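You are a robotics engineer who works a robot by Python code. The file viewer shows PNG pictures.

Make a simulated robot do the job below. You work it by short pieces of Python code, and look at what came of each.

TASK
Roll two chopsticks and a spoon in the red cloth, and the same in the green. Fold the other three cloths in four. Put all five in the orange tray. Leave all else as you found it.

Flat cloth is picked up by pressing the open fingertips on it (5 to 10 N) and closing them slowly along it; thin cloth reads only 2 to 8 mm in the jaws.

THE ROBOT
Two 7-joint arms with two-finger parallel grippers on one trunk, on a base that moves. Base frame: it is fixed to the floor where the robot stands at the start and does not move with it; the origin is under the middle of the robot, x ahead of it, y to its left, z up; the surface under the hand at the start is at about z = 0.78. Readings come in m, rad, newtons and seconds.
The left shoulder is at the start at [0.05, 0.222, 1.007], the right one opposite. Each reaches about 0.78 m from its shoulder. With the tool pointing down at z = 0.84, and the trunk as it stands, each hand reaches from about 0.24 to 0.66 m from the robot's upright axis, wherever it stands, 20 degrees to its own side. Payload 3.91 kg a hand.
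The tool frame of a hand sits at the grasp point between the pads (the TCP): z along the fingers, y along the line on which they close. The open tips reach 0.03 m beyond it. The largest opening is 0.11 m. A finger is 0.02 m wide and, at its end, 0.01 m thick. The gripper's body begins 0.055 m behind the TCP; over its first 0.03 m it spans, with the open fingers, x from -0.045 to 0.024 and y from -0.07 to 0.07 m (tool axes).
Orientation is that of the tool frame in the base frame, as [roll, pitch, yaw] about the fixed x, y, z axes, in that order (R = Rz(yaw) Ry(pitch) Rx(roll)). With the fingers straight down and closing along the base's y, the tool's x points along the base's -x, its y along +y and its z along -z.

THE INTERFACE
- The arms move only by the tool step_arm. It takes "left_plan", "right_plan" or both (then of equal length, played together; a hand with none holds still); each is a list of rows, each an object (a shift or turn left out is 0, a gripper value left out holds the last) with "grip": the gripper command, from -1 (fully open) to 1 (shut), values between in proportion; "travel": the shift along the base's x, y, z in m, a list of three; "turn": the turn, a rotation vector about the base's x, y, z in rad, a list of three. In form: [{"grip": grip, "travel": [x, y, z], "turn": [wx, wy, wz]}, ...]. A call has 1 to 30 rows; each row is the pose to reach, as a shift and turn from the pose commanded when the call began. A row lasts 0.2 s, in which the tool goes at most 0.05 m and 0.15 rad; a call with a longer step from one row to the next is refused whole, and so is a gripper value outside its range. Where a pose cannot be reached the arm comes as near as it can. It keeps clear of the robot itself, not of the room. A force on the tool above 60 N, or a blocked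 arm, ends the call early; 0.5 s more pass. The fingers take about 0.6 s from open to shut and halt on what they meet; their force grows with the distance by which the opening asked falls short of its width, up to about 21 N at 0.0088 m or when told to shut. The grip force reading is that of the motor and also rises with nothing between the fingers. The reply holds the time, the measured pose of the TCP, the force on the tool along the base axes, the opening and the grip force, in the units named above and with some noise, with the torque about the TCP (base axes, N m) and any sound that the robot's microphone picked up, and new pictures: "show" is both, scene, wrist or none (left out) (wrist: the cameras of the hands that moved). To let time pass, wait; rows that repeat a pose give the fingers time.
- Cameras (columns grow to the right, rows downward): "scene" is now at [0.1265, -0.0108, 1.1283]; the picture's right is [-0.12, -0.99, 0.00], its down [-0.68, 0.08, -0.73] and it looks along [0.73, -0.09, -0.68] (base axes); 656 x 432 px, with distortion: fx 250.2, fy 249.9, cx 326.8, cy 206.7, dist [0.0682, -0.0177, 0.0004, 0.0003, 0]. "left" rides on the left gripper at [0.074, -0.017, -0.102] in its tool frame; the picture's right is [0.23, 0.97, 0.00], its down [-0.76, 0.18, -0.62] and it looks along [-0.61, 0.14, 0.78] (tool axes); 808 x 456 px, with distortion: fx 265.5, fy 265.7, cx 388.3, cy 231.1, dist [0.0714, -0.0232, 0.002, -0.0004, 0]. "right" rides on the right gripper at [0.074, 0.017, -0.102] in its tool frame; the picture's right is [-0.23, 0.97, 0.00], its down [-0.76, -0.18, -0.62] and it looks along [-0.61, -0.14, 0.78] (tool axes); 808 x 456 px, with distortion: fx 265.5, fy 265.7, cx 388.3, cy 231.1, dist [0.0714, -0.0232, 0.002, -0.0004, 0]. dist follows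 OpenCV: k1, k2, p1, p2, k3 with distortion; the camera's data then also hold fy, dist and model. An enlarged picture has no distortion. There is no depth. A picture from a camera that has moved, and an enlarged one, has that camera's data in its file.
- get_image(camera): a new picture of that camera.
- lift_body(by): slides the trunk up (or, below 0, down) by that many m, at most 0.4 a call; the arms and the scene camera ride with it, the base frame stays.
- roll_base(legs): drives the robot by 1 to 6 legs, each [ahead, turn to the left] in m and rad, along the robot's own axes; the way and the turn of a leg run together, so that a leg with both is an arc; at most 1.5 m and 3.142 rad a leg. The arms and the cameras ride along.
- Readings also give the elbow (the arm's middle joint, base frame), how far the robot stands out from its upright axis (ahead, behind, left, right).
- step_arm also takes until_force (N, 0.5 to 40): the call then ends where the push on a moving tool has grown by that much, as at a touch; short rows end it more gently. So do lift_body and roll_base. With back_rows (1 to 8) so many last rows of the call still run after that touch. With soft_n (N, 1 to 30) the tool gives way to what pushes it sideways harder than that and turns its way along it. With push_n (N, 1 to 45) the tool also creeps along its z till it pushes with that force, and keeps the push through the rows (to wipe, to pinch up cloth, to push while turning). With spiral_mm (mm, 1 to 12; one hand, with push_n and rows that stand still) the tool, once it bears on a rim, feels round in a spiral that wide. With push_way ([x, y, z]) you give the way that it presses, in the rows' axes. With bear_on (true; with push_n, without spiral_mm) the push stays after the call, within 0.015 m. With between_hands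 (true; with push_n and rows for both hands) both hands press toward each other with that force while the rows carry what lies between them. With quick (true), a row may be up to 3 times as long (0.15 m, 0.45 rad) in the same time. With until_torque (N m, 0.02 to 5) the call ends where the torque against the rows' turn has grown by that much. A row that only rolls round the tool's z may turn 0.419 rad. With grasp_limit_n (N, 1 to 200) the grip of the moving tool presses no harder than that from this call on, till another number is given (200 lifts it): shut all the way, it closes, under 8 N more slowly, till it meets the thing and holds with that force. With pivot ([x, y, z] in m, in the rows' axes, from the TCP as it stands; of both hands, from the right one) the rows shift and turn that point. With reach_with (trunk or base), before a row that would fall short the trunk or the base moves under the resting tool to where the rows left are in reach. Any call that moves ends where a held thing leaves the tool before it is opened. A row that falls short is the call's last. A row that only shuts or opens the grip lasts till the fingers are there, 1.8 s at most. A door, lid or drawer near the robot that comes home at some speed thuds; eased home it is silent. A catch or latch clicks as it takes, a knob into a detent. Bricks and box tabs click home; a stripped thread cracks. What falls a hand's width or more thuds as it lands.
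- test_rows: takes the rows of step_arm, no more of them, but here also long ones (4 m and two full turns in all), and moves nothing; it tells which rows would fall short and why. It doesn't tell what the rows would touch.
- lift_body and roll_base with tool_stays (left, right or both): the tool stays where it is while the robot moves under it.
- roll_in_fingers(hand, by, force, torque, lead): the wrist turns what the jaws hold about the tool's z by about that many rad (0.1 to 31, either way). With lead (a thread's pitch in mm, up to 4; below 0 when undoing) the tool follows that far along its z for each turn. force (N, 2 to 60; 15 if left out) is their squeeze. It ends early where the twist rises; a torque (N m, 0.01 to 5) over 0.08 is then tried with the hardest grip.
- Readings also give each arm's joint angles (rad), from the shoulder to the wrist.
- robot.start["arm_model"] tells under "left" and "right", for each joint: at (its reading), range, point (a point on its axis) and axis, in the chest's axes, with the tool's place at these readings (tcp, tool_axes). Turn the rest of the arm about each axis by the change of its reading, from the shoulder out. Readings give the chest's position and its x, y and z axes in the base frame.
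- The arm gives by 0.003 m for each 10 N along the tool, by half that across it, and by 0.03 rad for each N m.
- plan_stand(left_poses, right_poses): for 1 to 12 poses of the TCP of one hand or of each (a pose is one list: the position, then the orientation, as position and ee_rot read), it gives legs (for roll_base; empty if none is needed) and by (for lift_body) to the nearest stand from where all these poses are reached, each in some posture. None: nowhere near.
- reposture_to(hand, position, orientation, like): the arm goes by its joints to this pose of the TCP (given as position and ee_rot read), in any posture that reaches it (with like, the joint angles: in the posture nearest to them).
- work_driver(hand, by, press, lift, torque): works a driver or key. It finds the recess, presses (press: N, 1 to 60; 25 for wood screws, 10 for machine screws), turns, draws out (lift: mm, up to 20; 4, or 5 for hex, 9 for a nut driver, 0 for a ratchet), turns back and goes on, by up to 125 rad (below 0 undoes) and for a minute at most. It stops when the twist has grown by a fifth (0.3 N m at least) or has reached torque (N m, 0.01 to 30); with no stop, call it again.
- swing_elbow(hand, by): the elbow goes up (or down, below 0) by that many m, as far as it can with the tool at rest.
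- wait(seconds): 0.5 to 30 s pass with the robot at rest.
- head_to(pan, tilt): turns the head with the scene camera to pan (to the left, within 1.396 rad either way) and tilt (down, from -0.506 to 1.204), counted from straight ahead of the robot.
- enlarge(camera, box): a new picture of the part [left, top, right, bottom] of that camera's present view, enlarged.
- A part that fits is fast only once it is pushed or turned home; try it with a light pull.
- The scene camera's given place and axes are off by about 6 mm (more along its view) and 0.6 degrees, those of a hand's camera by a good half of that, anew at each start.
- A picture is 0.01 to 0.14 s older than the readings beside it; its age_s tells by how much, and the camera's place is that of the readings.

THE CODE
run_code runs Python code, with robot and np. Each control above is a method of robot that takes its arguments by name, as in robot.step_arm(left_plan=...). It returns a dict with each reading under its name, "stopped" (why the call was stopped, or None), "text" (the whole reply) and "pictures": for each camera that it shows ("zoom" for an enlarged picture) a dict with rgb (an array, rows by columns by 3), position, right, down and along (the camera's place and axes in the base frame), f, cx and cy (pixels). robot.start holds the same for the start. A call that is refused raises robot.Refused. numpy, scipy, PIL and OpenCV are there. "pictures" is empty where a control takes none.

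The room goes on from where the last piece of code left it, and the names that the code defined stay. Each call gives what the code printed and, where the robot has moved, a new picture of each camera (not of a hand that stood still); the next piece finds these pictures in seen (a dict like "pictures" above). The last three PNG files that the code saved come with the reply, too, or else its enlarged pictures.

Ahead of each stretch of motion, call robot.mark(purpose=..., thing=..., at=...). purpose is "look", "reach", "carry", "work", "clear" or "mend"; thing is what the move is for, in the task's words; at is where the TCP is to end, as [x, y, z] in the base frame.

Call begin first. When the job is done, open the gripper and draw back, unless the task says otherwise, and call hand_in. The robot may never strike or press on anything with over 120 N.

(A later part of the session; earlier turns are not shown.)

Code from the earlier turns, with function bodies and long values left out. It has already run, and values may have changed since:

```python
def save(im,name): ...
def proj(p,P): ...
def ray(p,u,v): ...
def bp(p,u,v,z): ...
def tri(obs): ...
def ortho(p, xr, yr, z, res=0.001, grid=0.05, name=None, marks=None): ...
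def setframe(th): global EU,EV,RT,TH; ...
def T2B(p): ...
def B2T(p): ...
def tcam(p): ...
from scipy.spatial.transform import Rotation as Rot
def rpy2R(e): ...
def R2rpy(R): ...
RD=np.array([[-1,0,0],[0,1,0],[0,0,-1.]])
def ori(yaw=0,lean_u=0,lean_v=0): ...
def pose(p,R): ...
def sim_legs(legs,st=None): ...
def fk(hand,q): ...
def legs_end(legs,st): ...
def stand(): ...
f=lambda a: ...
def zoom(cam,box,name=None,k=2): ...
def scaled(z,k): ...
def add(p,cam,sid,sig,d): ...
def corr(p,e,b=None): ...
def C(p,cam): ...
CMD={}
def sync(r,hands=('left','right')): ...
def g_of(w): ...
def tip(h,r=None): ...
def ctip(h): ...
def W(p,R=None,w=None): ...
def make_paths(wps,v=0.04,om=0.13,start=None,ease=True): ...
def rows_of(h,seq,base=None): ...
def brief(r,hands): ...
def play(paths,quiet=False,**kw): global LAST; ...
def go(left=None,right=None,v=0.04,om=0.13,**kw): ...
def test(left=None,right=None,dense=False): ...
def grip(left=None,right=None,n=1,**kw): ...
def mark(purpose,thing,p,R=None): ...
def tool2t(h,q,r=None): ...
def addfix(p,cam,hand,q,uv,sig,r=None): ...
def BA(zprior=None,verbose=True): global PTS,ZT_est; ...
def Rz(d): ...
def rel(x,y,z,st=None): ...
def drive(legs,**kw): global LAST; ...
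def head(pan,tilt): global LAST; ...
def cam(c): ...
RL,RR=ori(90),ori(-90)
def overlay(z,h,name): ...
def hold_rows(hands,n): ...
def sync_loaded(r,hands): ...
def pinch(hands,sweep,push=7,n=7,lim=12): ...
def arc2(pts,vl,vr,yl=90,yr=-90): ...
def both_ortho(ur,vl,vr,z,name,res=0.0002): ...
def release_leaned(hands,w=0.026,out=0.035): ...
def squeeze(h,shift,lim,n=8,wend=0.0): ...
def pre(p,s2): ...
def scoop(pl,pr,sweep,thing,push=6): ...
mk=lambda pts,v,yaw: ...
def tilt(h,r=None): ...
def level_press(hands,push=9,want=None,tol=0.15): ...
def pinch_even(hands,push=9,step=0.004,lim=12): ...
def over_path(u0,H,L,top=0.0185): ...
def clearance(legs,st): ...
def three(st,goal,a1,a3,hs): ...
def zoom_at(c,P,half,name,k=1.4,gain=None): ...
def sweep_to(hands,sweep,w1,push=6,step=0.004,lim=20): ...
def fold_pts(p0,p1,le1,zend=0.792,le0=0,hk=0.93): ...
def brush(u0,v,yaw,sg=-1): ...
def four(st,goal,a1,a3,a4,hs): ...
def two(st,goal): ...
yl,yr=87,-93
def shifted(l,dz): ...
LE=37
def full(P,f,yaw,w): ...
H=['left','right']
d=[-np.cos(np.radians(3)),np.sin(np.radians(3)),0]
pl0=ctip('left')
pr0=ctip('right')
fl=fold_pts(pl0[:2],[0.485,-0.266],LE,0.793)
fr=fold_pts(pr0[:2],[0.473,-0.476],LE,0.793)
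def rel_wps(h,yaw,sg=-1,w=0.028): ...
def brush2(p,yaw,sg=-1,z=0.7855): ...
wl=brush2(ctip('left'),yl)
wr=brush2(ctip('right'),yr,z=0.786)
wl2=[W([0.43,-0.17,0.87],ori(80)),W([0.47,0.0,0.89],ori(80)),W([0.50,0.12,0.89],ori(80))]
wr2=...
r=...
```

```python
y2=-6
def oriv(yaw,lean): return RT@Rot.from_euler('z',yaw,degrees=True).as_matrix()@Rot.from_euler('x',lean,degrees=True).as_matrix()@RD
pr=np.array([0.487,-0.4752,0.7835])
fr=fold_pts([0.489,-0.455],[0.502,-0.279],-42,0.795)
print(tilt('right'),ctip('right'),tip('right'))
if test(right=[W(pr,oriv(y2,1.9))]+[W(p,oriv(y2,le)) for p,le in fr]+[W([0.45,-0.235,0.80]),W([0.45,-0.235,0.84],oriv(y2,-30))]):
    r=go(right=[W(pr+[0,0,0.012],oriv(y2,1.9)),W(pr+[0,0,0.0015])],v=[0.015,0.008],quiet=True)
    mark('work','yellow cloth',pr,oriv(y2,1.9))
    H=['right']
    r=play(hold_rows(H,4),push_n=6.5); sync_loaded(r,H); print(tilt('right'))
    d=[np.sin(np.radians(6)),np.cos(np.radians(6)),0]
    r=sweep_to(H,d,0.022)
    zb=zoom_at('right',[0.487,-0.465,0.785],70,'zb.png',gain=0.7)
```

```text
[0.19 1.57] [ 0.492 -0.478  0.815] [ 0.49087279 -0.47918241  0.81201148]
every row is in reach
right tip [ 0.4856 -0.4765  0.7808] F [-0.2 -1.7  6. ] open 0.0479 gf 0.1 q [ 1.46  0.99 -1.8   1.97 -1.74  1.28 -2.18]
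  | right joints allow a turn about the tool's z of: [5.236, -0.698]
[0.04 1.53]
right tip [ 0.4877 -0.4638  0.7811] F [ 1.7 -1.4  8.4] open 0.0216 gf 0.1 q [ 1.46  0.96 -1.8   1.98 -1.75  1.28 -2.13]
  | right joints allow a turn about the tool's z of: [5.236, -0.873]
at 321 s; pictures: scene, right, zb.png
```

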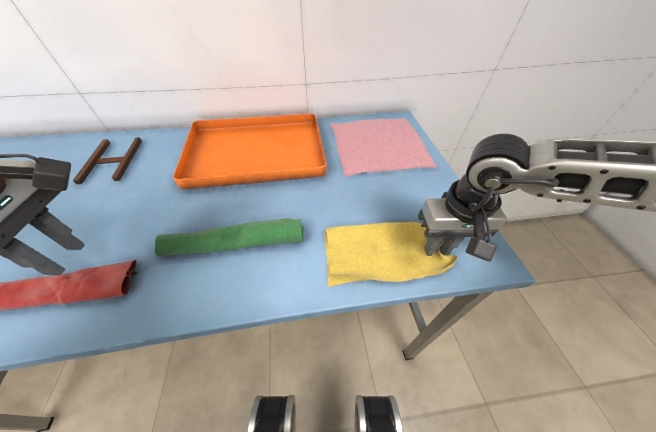

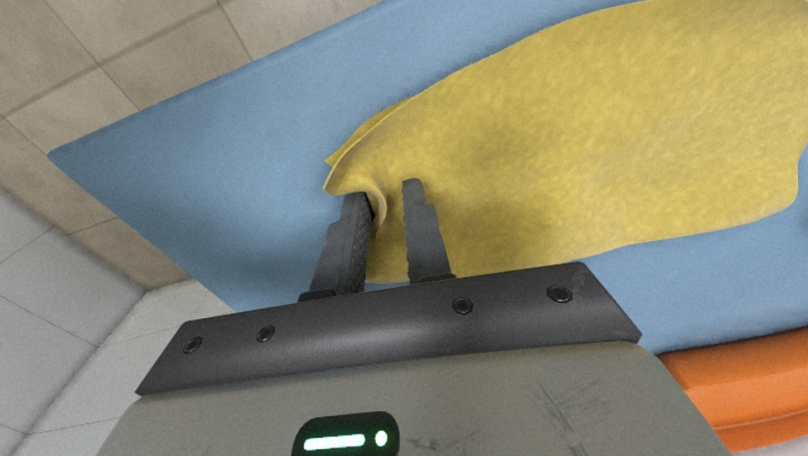

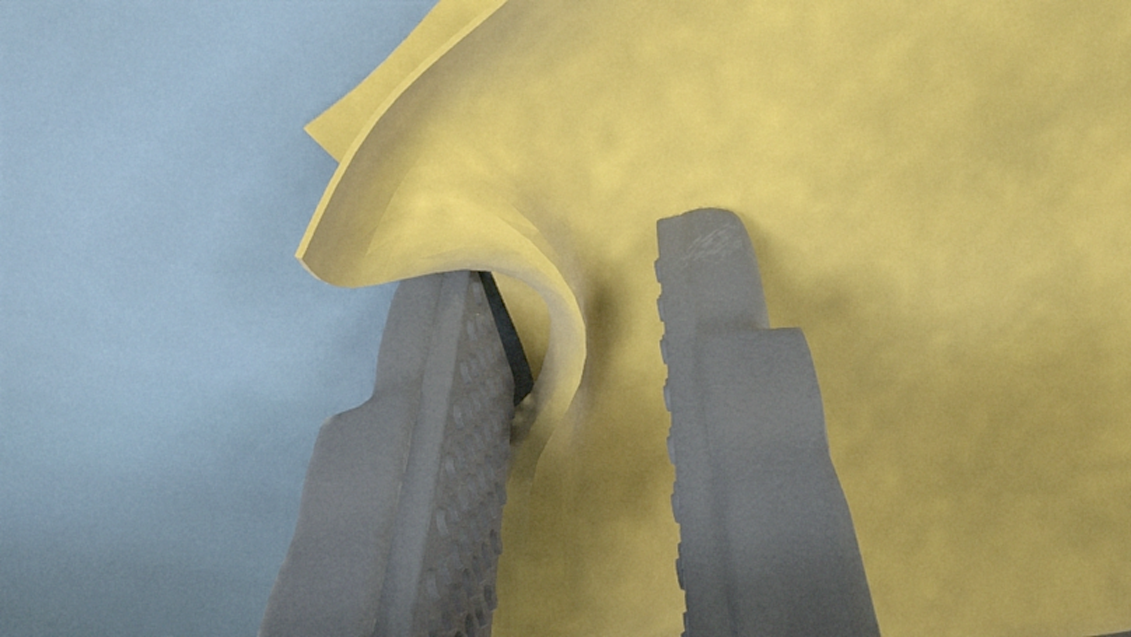

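```python
r=sweep_to(H,d,0.0,lim=14)
zb=zoom_at('right',[0.487,-0.46,0.785],70,'zb.png',gain=0.7)
z=zoom_at('scene',[0.49,-0.44,0.79],40,'z.png',gain=1.3)
```

```text
right tip [ 0.4885 -0.4543  0.7815] F [ 1.7 -0.5  5.6] open 0.0025 gf 14.1 q [ 1.46  0.93 -1.79  1.97 -1.74  1.29 -2.11]
  | right joints allow a turn about the tool's z of: [5.061, -0.873]
at 323 s; pictures: scene, right, zb.png, z.png
```

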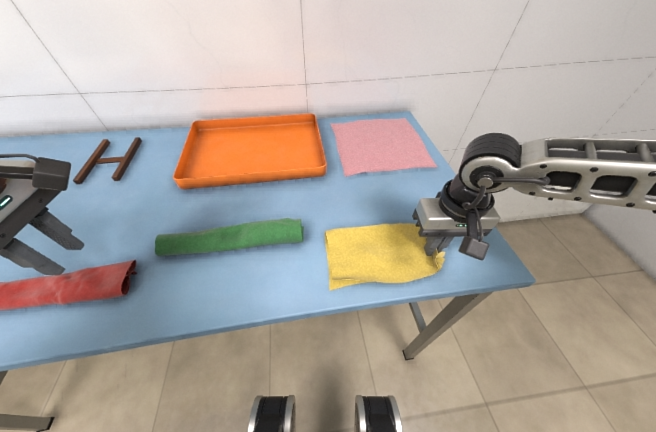

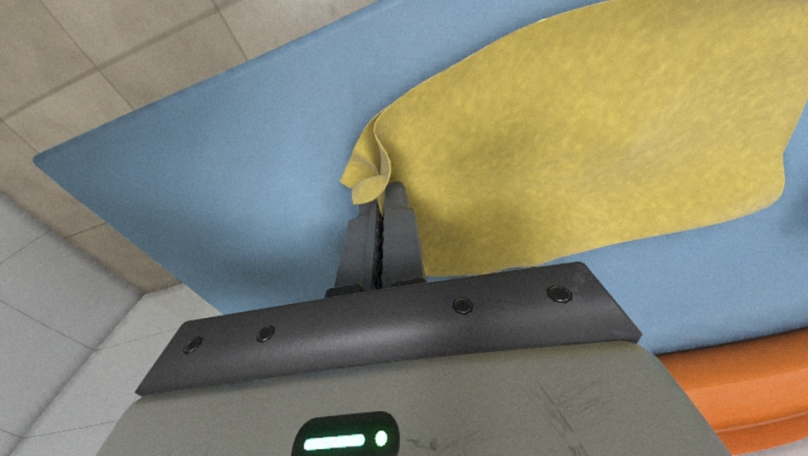

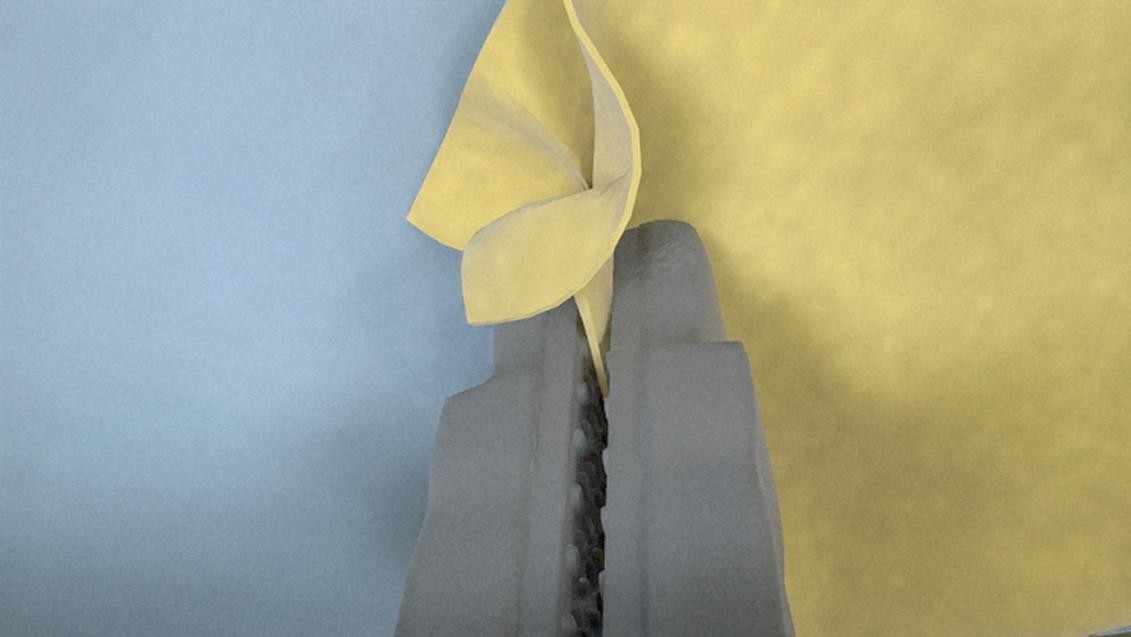

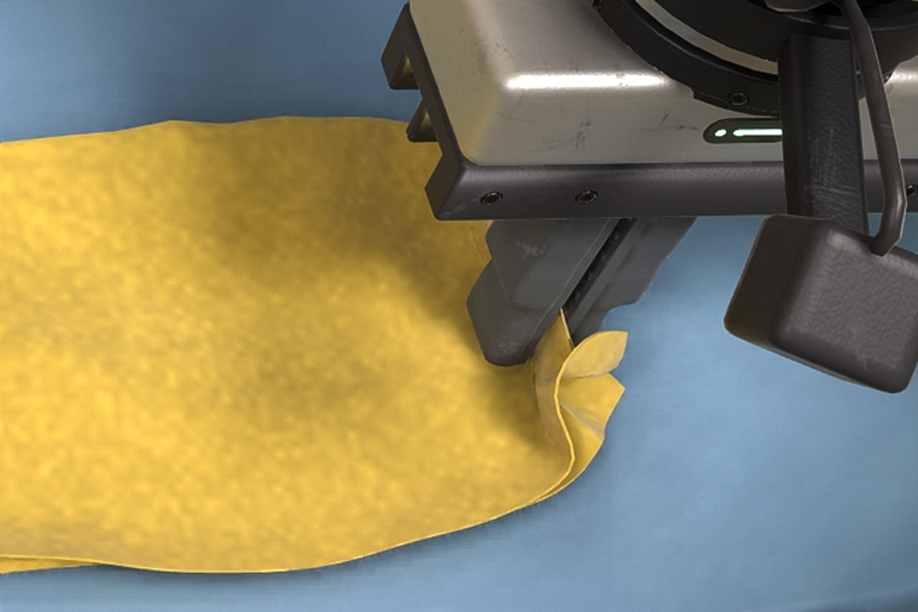

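```python
pr0=ctip('right')
fr=fold_pts(pr0[:2],[0.502,-0.279],-42,0.795)
wr=[W(p,oriv(y2,le)) for p,le in fr]
mark('work','yellow cloth',wr[-1][0],wr[-1][1])
r=go(right=wr[:2],v=[0.015,0.025])
zb=zoom_at('right',tip('right')+[0,0,-0.01],80,'zb.png',gain=0.7)
z=zoom_at('scene',[0.49,-0.43,0.81],45,'z.png',gain=1.3)
```

```text
right tip [ 0.4899 -0.4275  0.8406] F [-0.1  1.3  0. ] open 0.0022 gf 14.4 q [ 1.59  0.7  -1.77  2.   -1.71  1.62 -1.87]
  | right joints allow a turn about the tool's z of: [4.887, -1.047]
at 324 s; pictures: scene, right, zb.png, z.png
```

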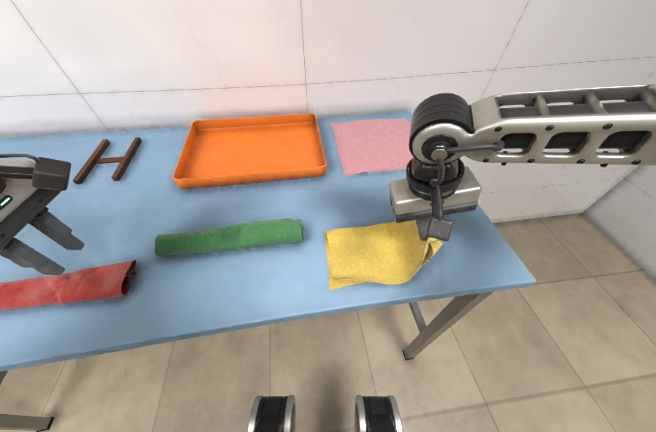

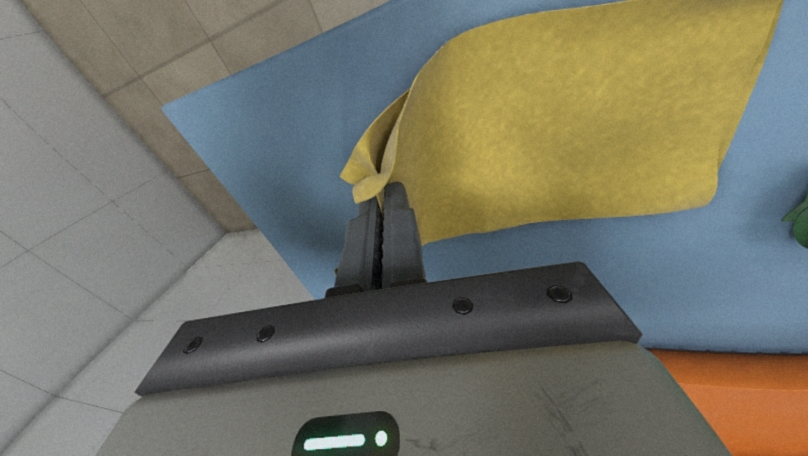

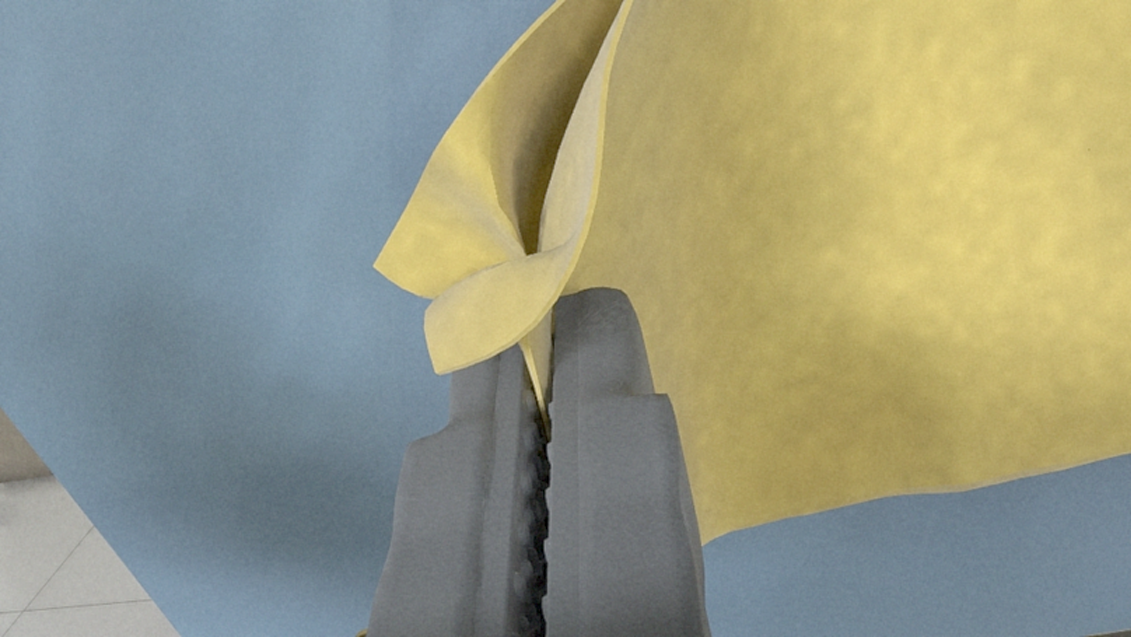

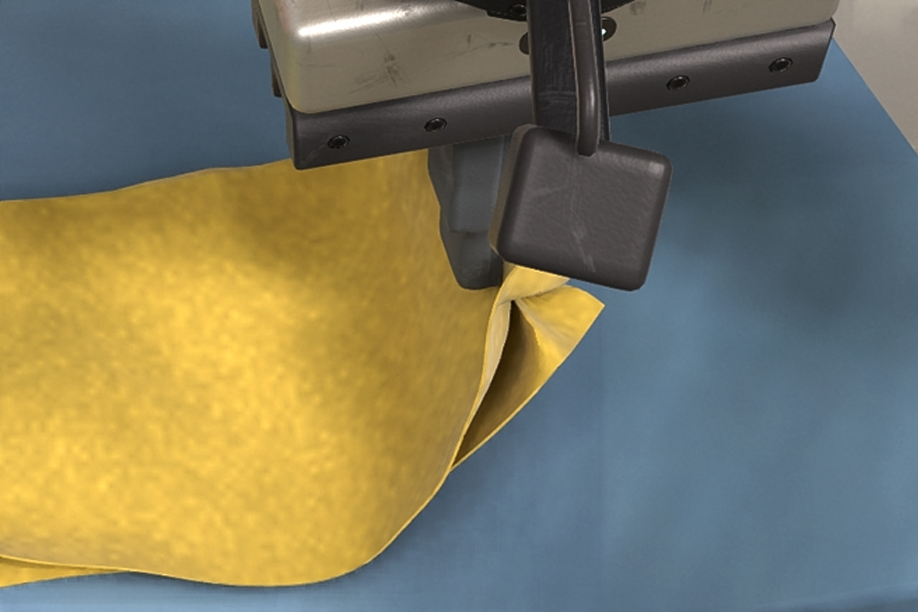

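```python
s=cam('scene'); print(bp(s,330,289,0.781).round(3),bp(s,327,229,0.783).round(3))
r=go(right=wr[2:],v=[0.035,0.035,0.03,0.025,0.015])
im=ortho(cam('right'),(0.41,0.59),(-0.42,-0.20),0.784,0.00025,0.01,'o2.png')
z=zoom_at('scene',[0.50,-0.30,0.79],45,'z.png',gain=1.3)
```

```text
[ 0.44  -0.245  0.781] [ 0.569 -0.26   0.783]
right tip [ 0.5016 -0.2792  0.7942] F [-2.   0.4 -0.4] open 0.0025 gf 14.2 q [ 1.58 -0.24 -2.11  1.31 -1.48  1.78 -1.66]
  | right joints allow a turn about the tool's z of: [4.712, -1.222]
at 326 s; pictures: scene, right, o2.png, z.png
```

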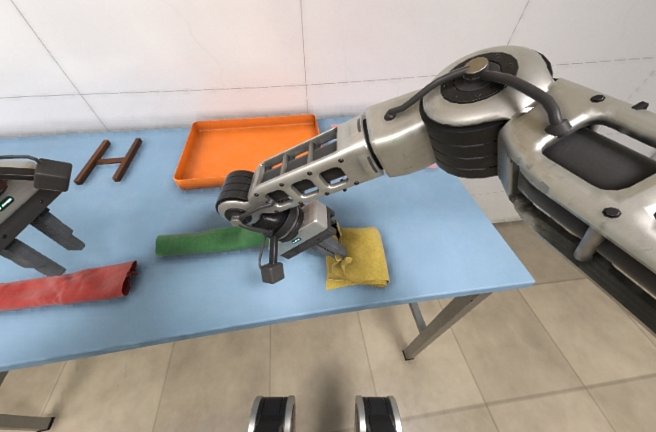

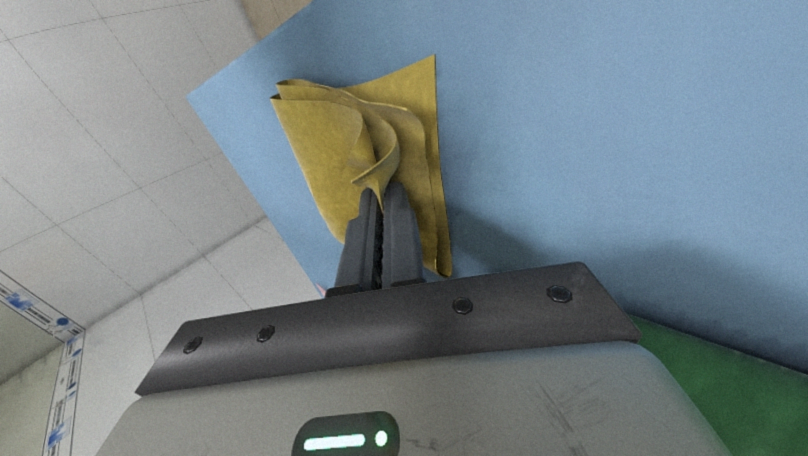

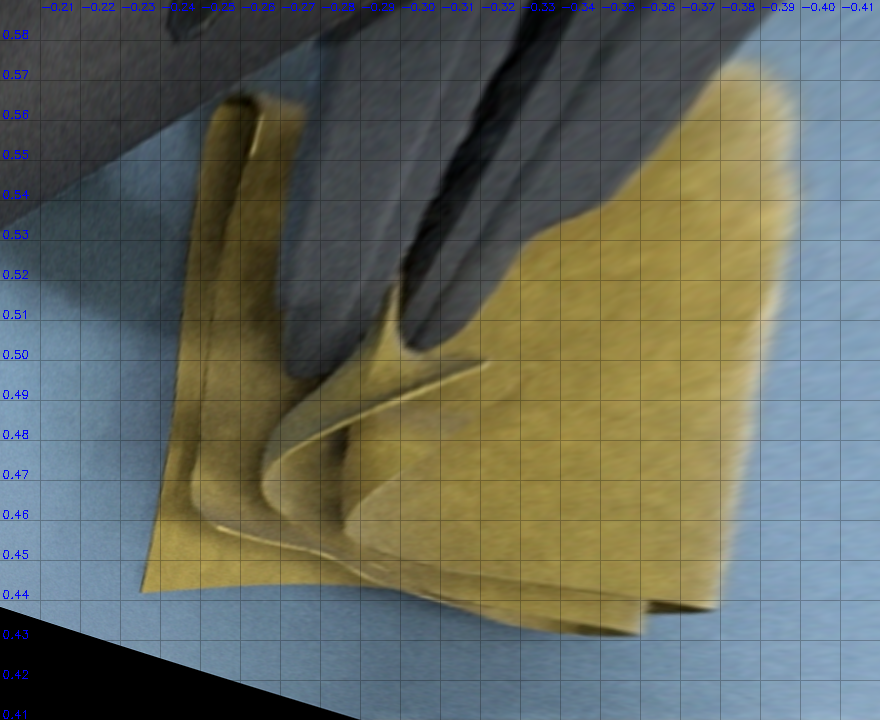

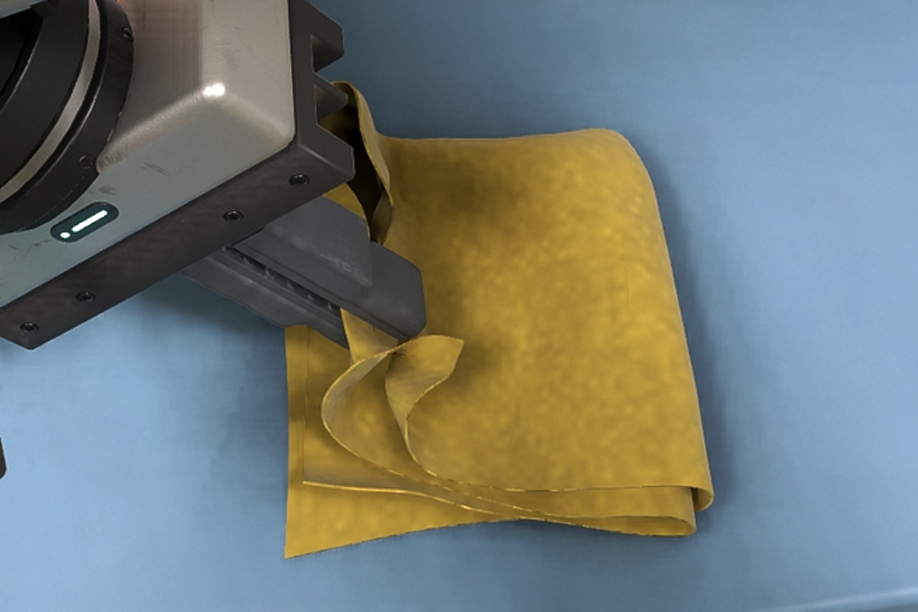

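```python
R=RT.T@CMD['right'][1]; y=R[:,1]*np.sign(R[2,1]); p=ctip('right'); w=0.024
p1=p+y*(w-0.003)/2*0.9
wp=[W(p1,None,w),W(p1+[-0.012,0.013,-0.001]),W(p1+[-0.040,0.026,-0.001]),W(p1+[-0.056,0.046,0.004]),W(p1+[-0.05,0.05,0.04],oriv(y2,-30))]
if test(right=wp):
    mark('clear','yellow cloth',wp[-1][0],wp[-1][1])
    r=go(right=wp,v=[0.01,0.015,0.015,0.02,0.03])
    z=zoom_at('scene',[0.50,-0.30,0.79],45,'z.png',gain=1.0)
    zb=zoom_at('right',[0.49,-0.29,0.79],100,'zb.png',gain=0.7)
```

```text
every row is in reach
right tip [ 0.4513 -0.2365  0.8409] F [ 1.8 -1.  -0.3] open 0.0244 gf 0.1 q [ 1.68 -0.16 -1.92  1.62 -1.41  1.73 -1.46]
  | right joints allow a turn about the tool's z of: [4.538, -1.571]
at 328 s; pictures: scene, right, z.png, zb.png
```

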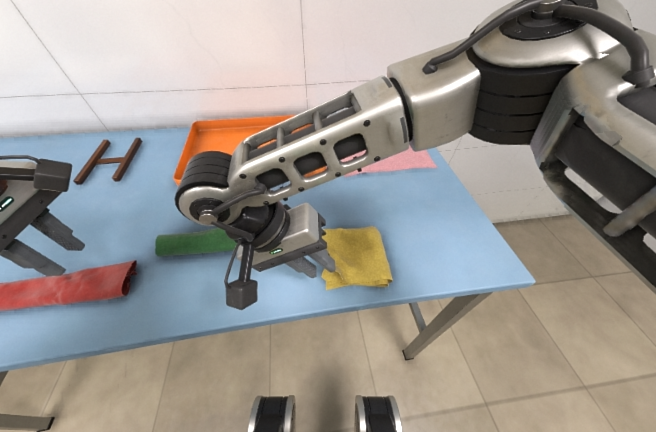

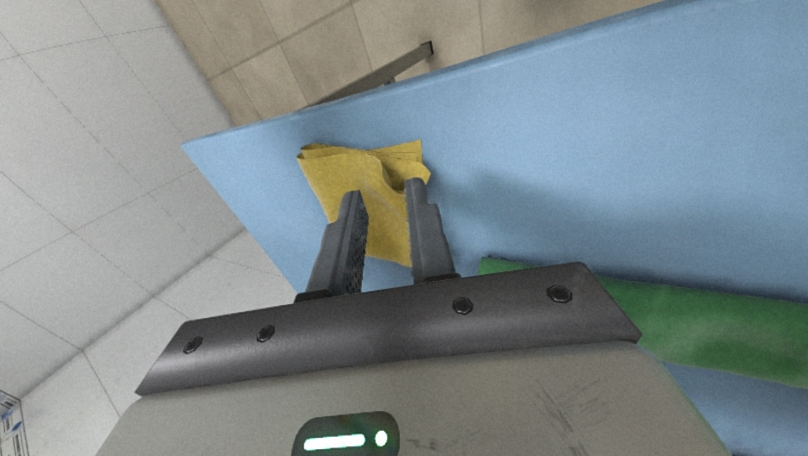

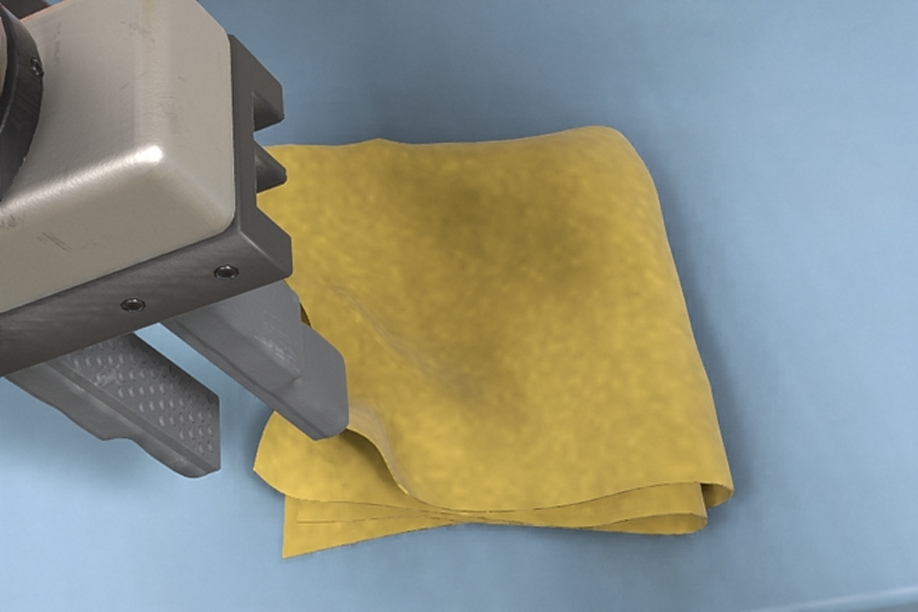

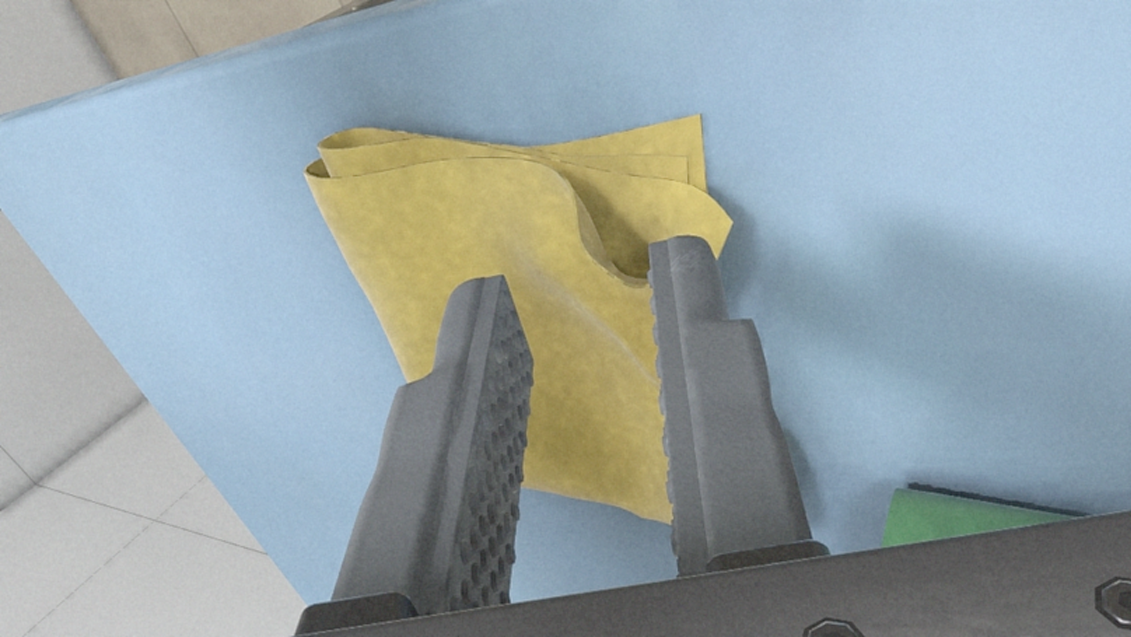

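```python
wp=[W([0.485,-0.285,0.832],oriv(y2,-16),0.006),W([0.497,-0.303,0.802],oriv(-15,-8),0.0),W([0.488,-0.292,0.7895],oriv(-20,-6)),W([0.466,-0.266,0.7872],oriv(-25,-4)),W([0.441,-0.238,0.7868],oriv(-30,-2)),W([0.438,-0.245,0.83],oriv(-35,0)),W([0.50,-0.40,0.87],ori(-70),0.03)]
if test(right=wp):
    mark('work','yellow cloth',wp[4][0],wp[4][1])
    r=go(right=wp,v=[0.035,0.03,0.015,0.015,0.015,0.03,0.045])
    z=zoom_at('scene',[0.50,-0.30,0.79],45,'z.png',gain=1.0)
    s=cam('scene'); im=ortho(s,(0.38,1.02),(-0.64,-0.18),0.783,0.0006,0.05,'o.png')
```

```text
every row is in reach
right tip [ 0.499  -0.4011  0.869 ] F [ 1.1  0.4 -0.2] open 0.0302 gf 0.0 q [ 1.74  0.76 -1.82  2.   -1.52  1.4  -0.84]
  | right joints allow a turn about the tool's z of: [3.84, -2.094]
at 332 s; pictures: scene, right, z.png, o.png
```

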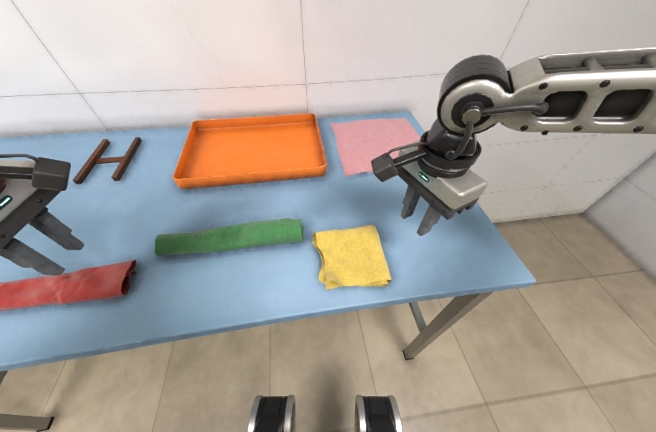

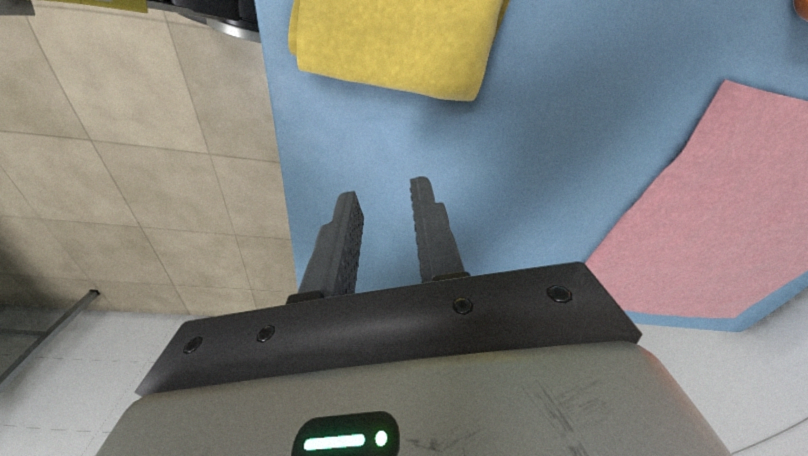

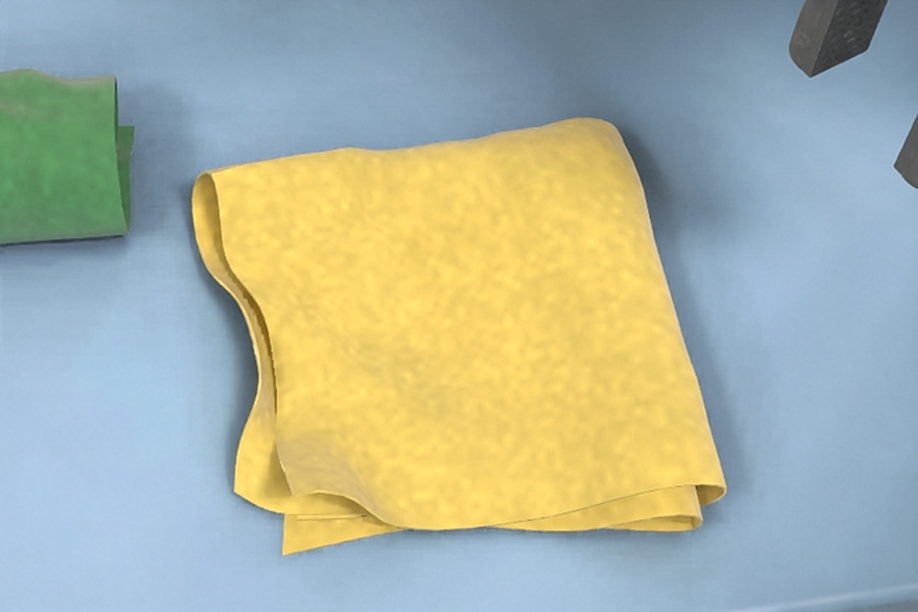

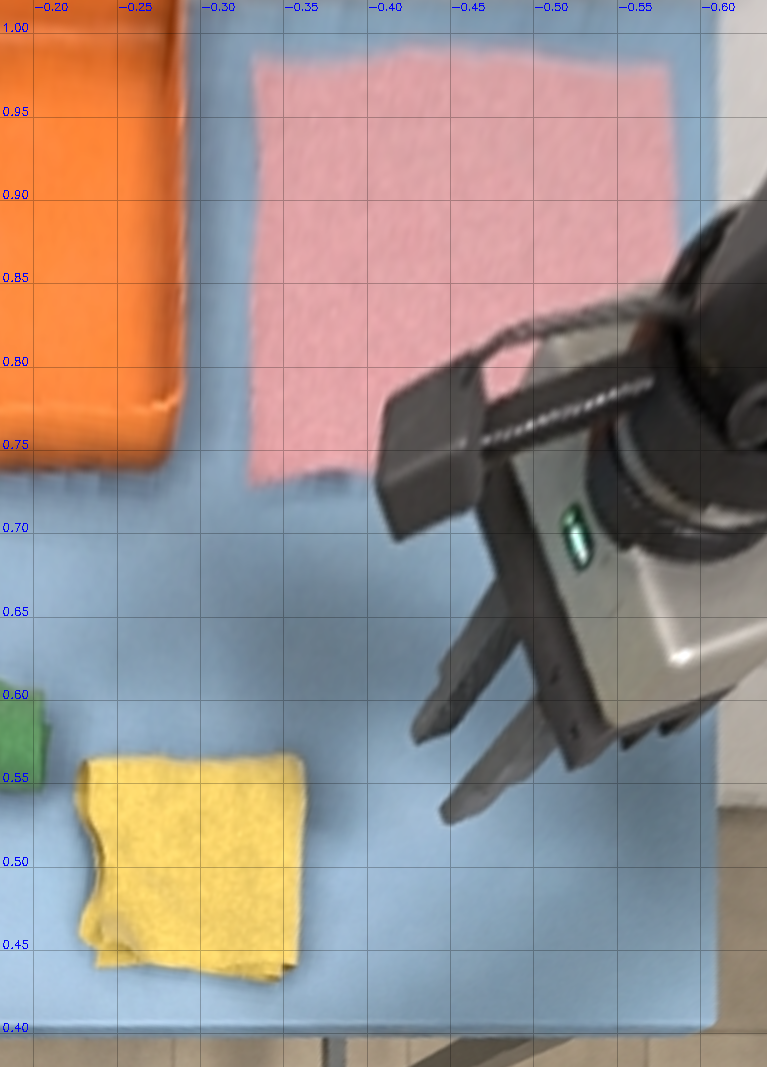

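```python
L=[[0.11,0.0]]; print(clearance(L,stand()))
PL=np.array([0.749,-0.348,0.812]);PR=np.array([0.752,-0.554,0.812])
mark('reach','pink cloth',PR,RR)
r=drive(L)
wl=[W([0.68,-0.17,0.875],ori(88),0.04),W(PL+[-0.012,0.010,0.035],ori(90),0.046),W(PL,ori(90,0.7),0.046)]
wr=[W([0.69,-0.51,0.86],ori(-83),0.04),W(PR+[-0.012,0.0,0.025],ori(-90),0.046),W(PR,ori(-90,0.7),0.046)]
lay=[(0.75,0.80,0),(0.68,0.86,0),(0.53,0.89,0),(0.575,0.885,-10),(0.63,0.855,-22),(0.655,0.815,-30),(0.664,0.793,-30)]
tl=[W([u,-0.348+0.035*(u<0.7),z],ori(90,le)) for u,z,le in lay]; tr=[W([u,-0.554+0.035*(u<0.7),z],ori(-90,le)) for u,z,le in lay]
test(left=wl+tl,right=wr+tr)
```

```text
(np.float64(0.029), np.float64(0.077))
stand [ 0.237 -0.212 -0.148] stopped None
every row is in reach
at 334 s; pictures: scene, right, left
```

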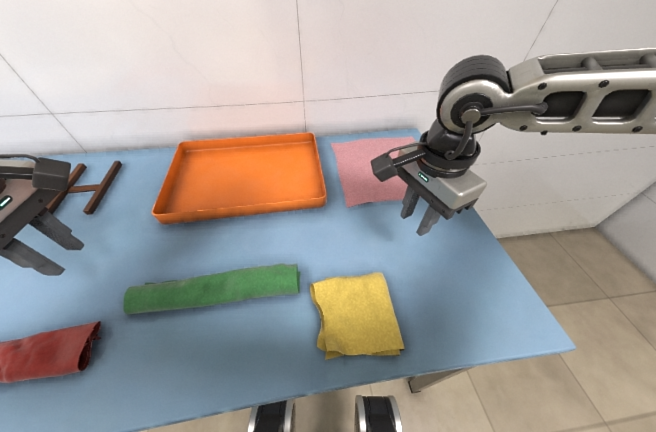

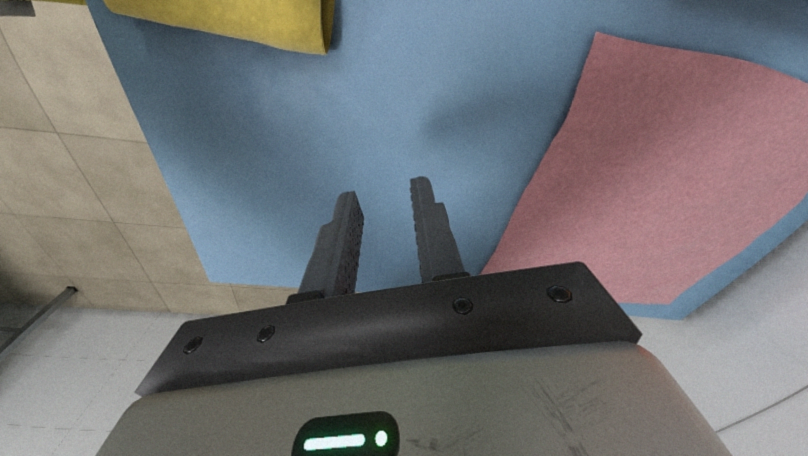

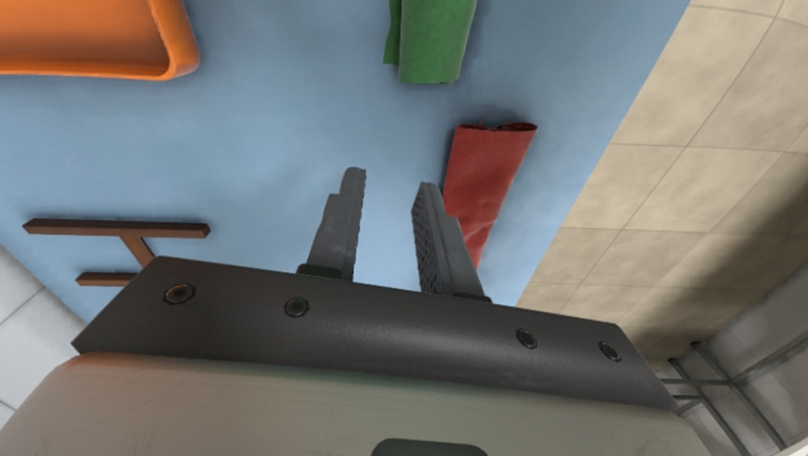

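```python
r=go(left=wl,right=wr,v=[0.047,0.042,0.025])
both_ortho((0.69,0.81),(-0.40,-0.30),(-0.60,-0.50),0.781,'o.png')
```

```text
left tip [ 0.7495 -0.3483  0.8119] F [-1.2 -0.7  1.7] open 0.0459 gf 0.2 q [ 1.54 -0.19 -1.86  0.75 -1.4   1.35 -0.5 ]
right tip [ 0.7525 -0.5541  0.812 ] F [ 1.1 -2.6  0.6] open 0.0473 gf 0.1 q [ 1.55  0.64 -1.8   1.14 -1.48  1.33 -1.22]
  | left joints allow a turn about the tool's z of: [2.443, -3.491] / right joints allow a turn about the tool's z of: [4.189, -1.745]
at 337 s; pictures: scene, right, left, o.png
```

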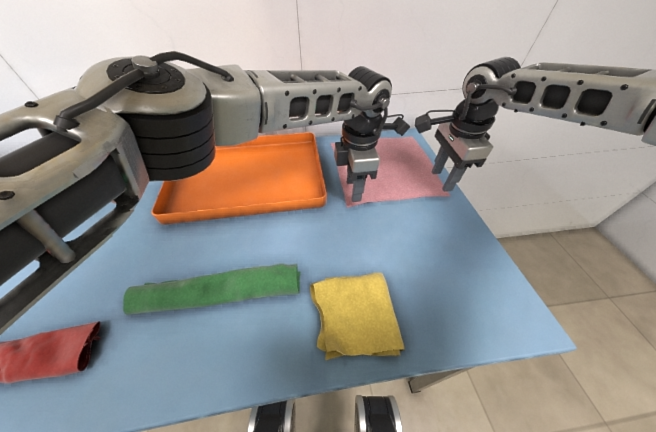

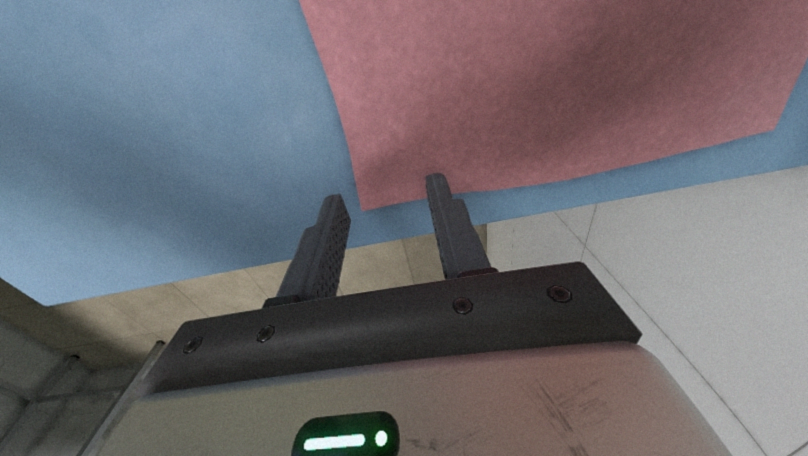

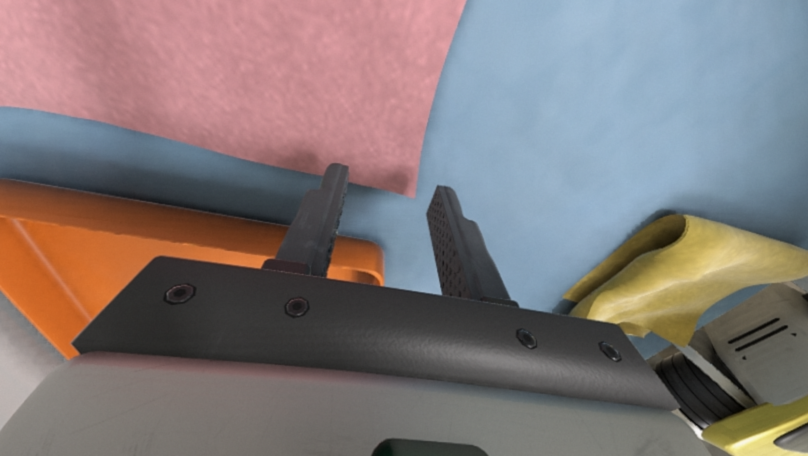

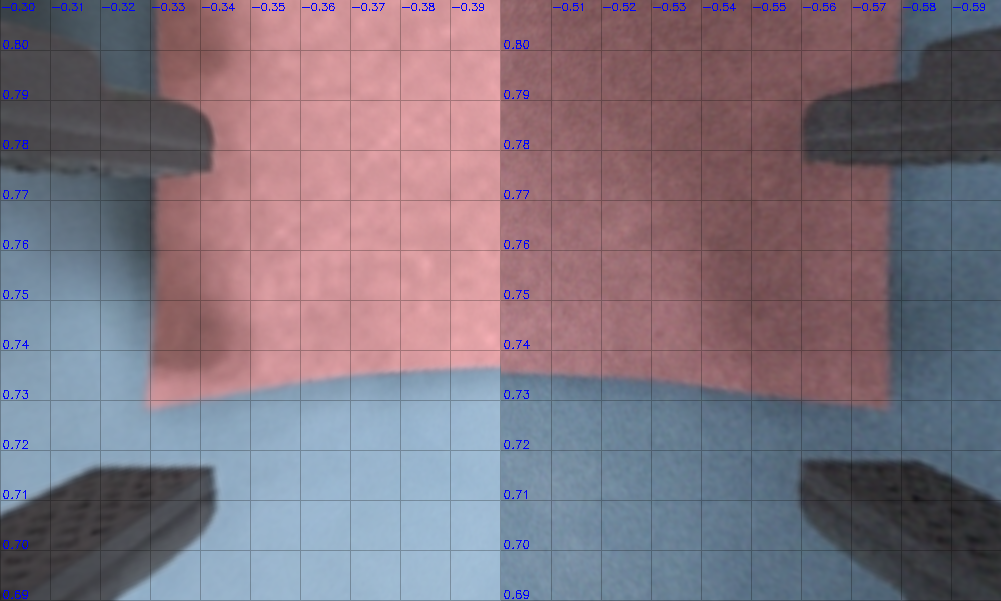

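```python
pl=[0.7495,-0.349,0.782];pr=[0.7495,-0.557,0.782]
r=go(left=[W(np.array(pl)+[0,0,0.010]),W(pl)],right=[W(np.array(pr)+[0,0,0.010]),W(pr)],v=[0.015,0.008],quiet=True)
mark('work','pink cloth',pr,RR)
H=['left','right']
r=play(hold_rows(H,4),push_n=6); sync_loaded(r,H); print(tilt('left'),tilt('right'))
d=[1,0,0]
r=sweep_to(H,d,0.022)
```

```text
left tip [ 0.7496 -0.3489  0.781 ] F [0.5 0.1 5.6] open 0.0459 gf 0.1 q [ 1.47 -0.22 -1.88  0.68 -1.42  1.31 -0.53]
right tip [ 0.7502 -0.5573  0.7807] F [0.2 1.2 6.4] open 0.0468 gf 0.0 q [ 1.49  0.63 -1.81  1.11 -1.51  1.27 -1.23]
  | left joints allow a turn about the tool's z of: [2.443, -3.491] / right joints allow a turn about the tool's z of: [4.189, -1.745]
[0.78 0.11] [ 0.89 -0.23]
left tip [ 0.7616 -0.349   0.781 ] F [-2.5  0.3  5.4] open 0.0218 gf 0.1 q [ 1.45 -0.26 -1.87  0.56 -1.42  1.32 -0.6 ]
right tip [ 0.7625 -0.5566  0.7809] F [1.9 0.5 6.8] open 0.0218 gf 0.1 q [ 1.48  0.58 -1.8   1.03 -1.5   1.27 -1.27]
  | left joints allow a turn about the tool's z of: [2.269, -3.665] / right joints allow a turn about the tool's z of: [4.189, -1.571]
at 341 s; pictures: scene, right, left
```

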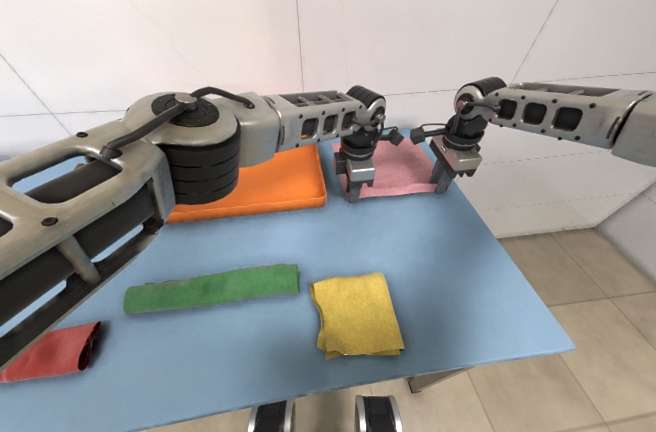

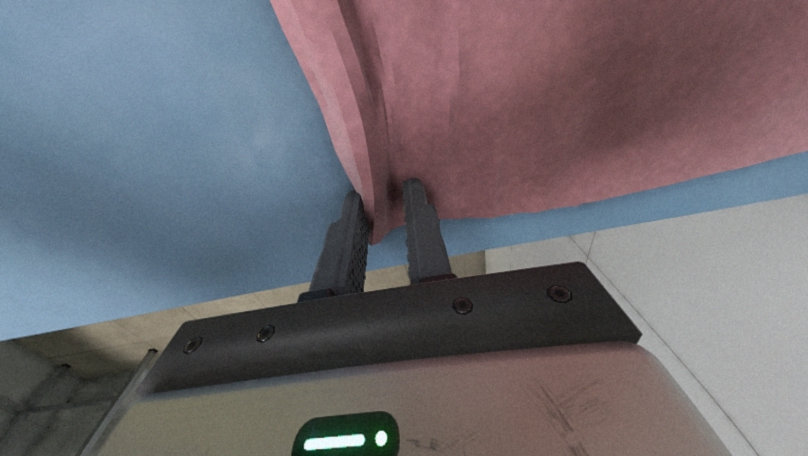

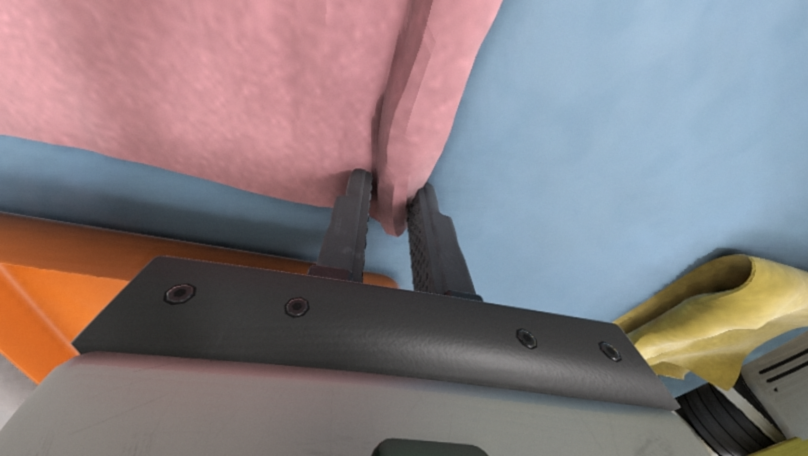

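```python
r=sweep_to(H,d,0.0,lim=14)
pl0=ctip('left');pr0=ctip('right'); print(pl0,pr0)
lay=[(-0.004,0.0,0.80,0),(-0.05,0.007,0.842,4),(-0.14,0.022,0.857,8),(-0.228,0.035,0.858,8)]
wl=[W([pl0[0]+du,pl0[1]+dv,z],ori(90,le)) for du,dv,z,le in lay]; wr=[W([pr0[0]+du,pr0[1]+dv,z],ori(-90,le)) for du,dv,z,le in lay]
if min(r['left_opening'],r['right_opening'])>0.0008 and test(left=wl,right=wr):
    mark('work','pink cloth',wr[-1][0],wr[-1][1])
    r=go(left=wl,right=wr,v=[0.018,0.028,0.03,0.025])
    s=cam('scene'); im=ortho(s,(0.46,0.84),(-0.64,-0.22),0.782,0.0005,0.02,'o.png')
```

```text
left tip [ 0.7711 -0.3494  0.7812] F [-2.8 -1.7  7.3] open 0.0022 gf 13.1 q [ 1.43 -0.32 -1.87  0.41 -1.41  1.34 -0.69]
right tip [ 0.7718 -0.5561  0.7818] F [1.4 1.3 5.1] open 0.0028 gf 12.7 q [ 1.48  0.55 -1.79  0.96 -1.48  1.29 -1.31]
  | left joints allow a turn about the tool's z of: [2.269, -3.665] / right joints allow a turn about the tool's z of: [4.363, -1.571]
[ 0.7711245  -0.34942341  0.7790147 ] [ 0.77178735 -0.55606997  0.7802747 ]
every row is in reach
left tip [ 0.5433 -0.3138  0.8572] F [-0.3  0.1  1.8] open 0.0022 gf 12.3 q [ 1.81  0.   -1.86  1.89 -1.55  1.28  0.45]
right tip [ 0.5428 -0.522   0.8564] F [2.8 1.5 1.1] open 0.0022 gf 12.1 q [ 1.71  1.28 -1.85  2.3  -1.74  1.36 -0.69]
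  | left joints allow a turn about the tool's z of: [3.316, -2.618] / right joints allow a turn about the tool's z of: [3.665, -2.269]
at 346 s; pictures: scene, right, left, o.png
```

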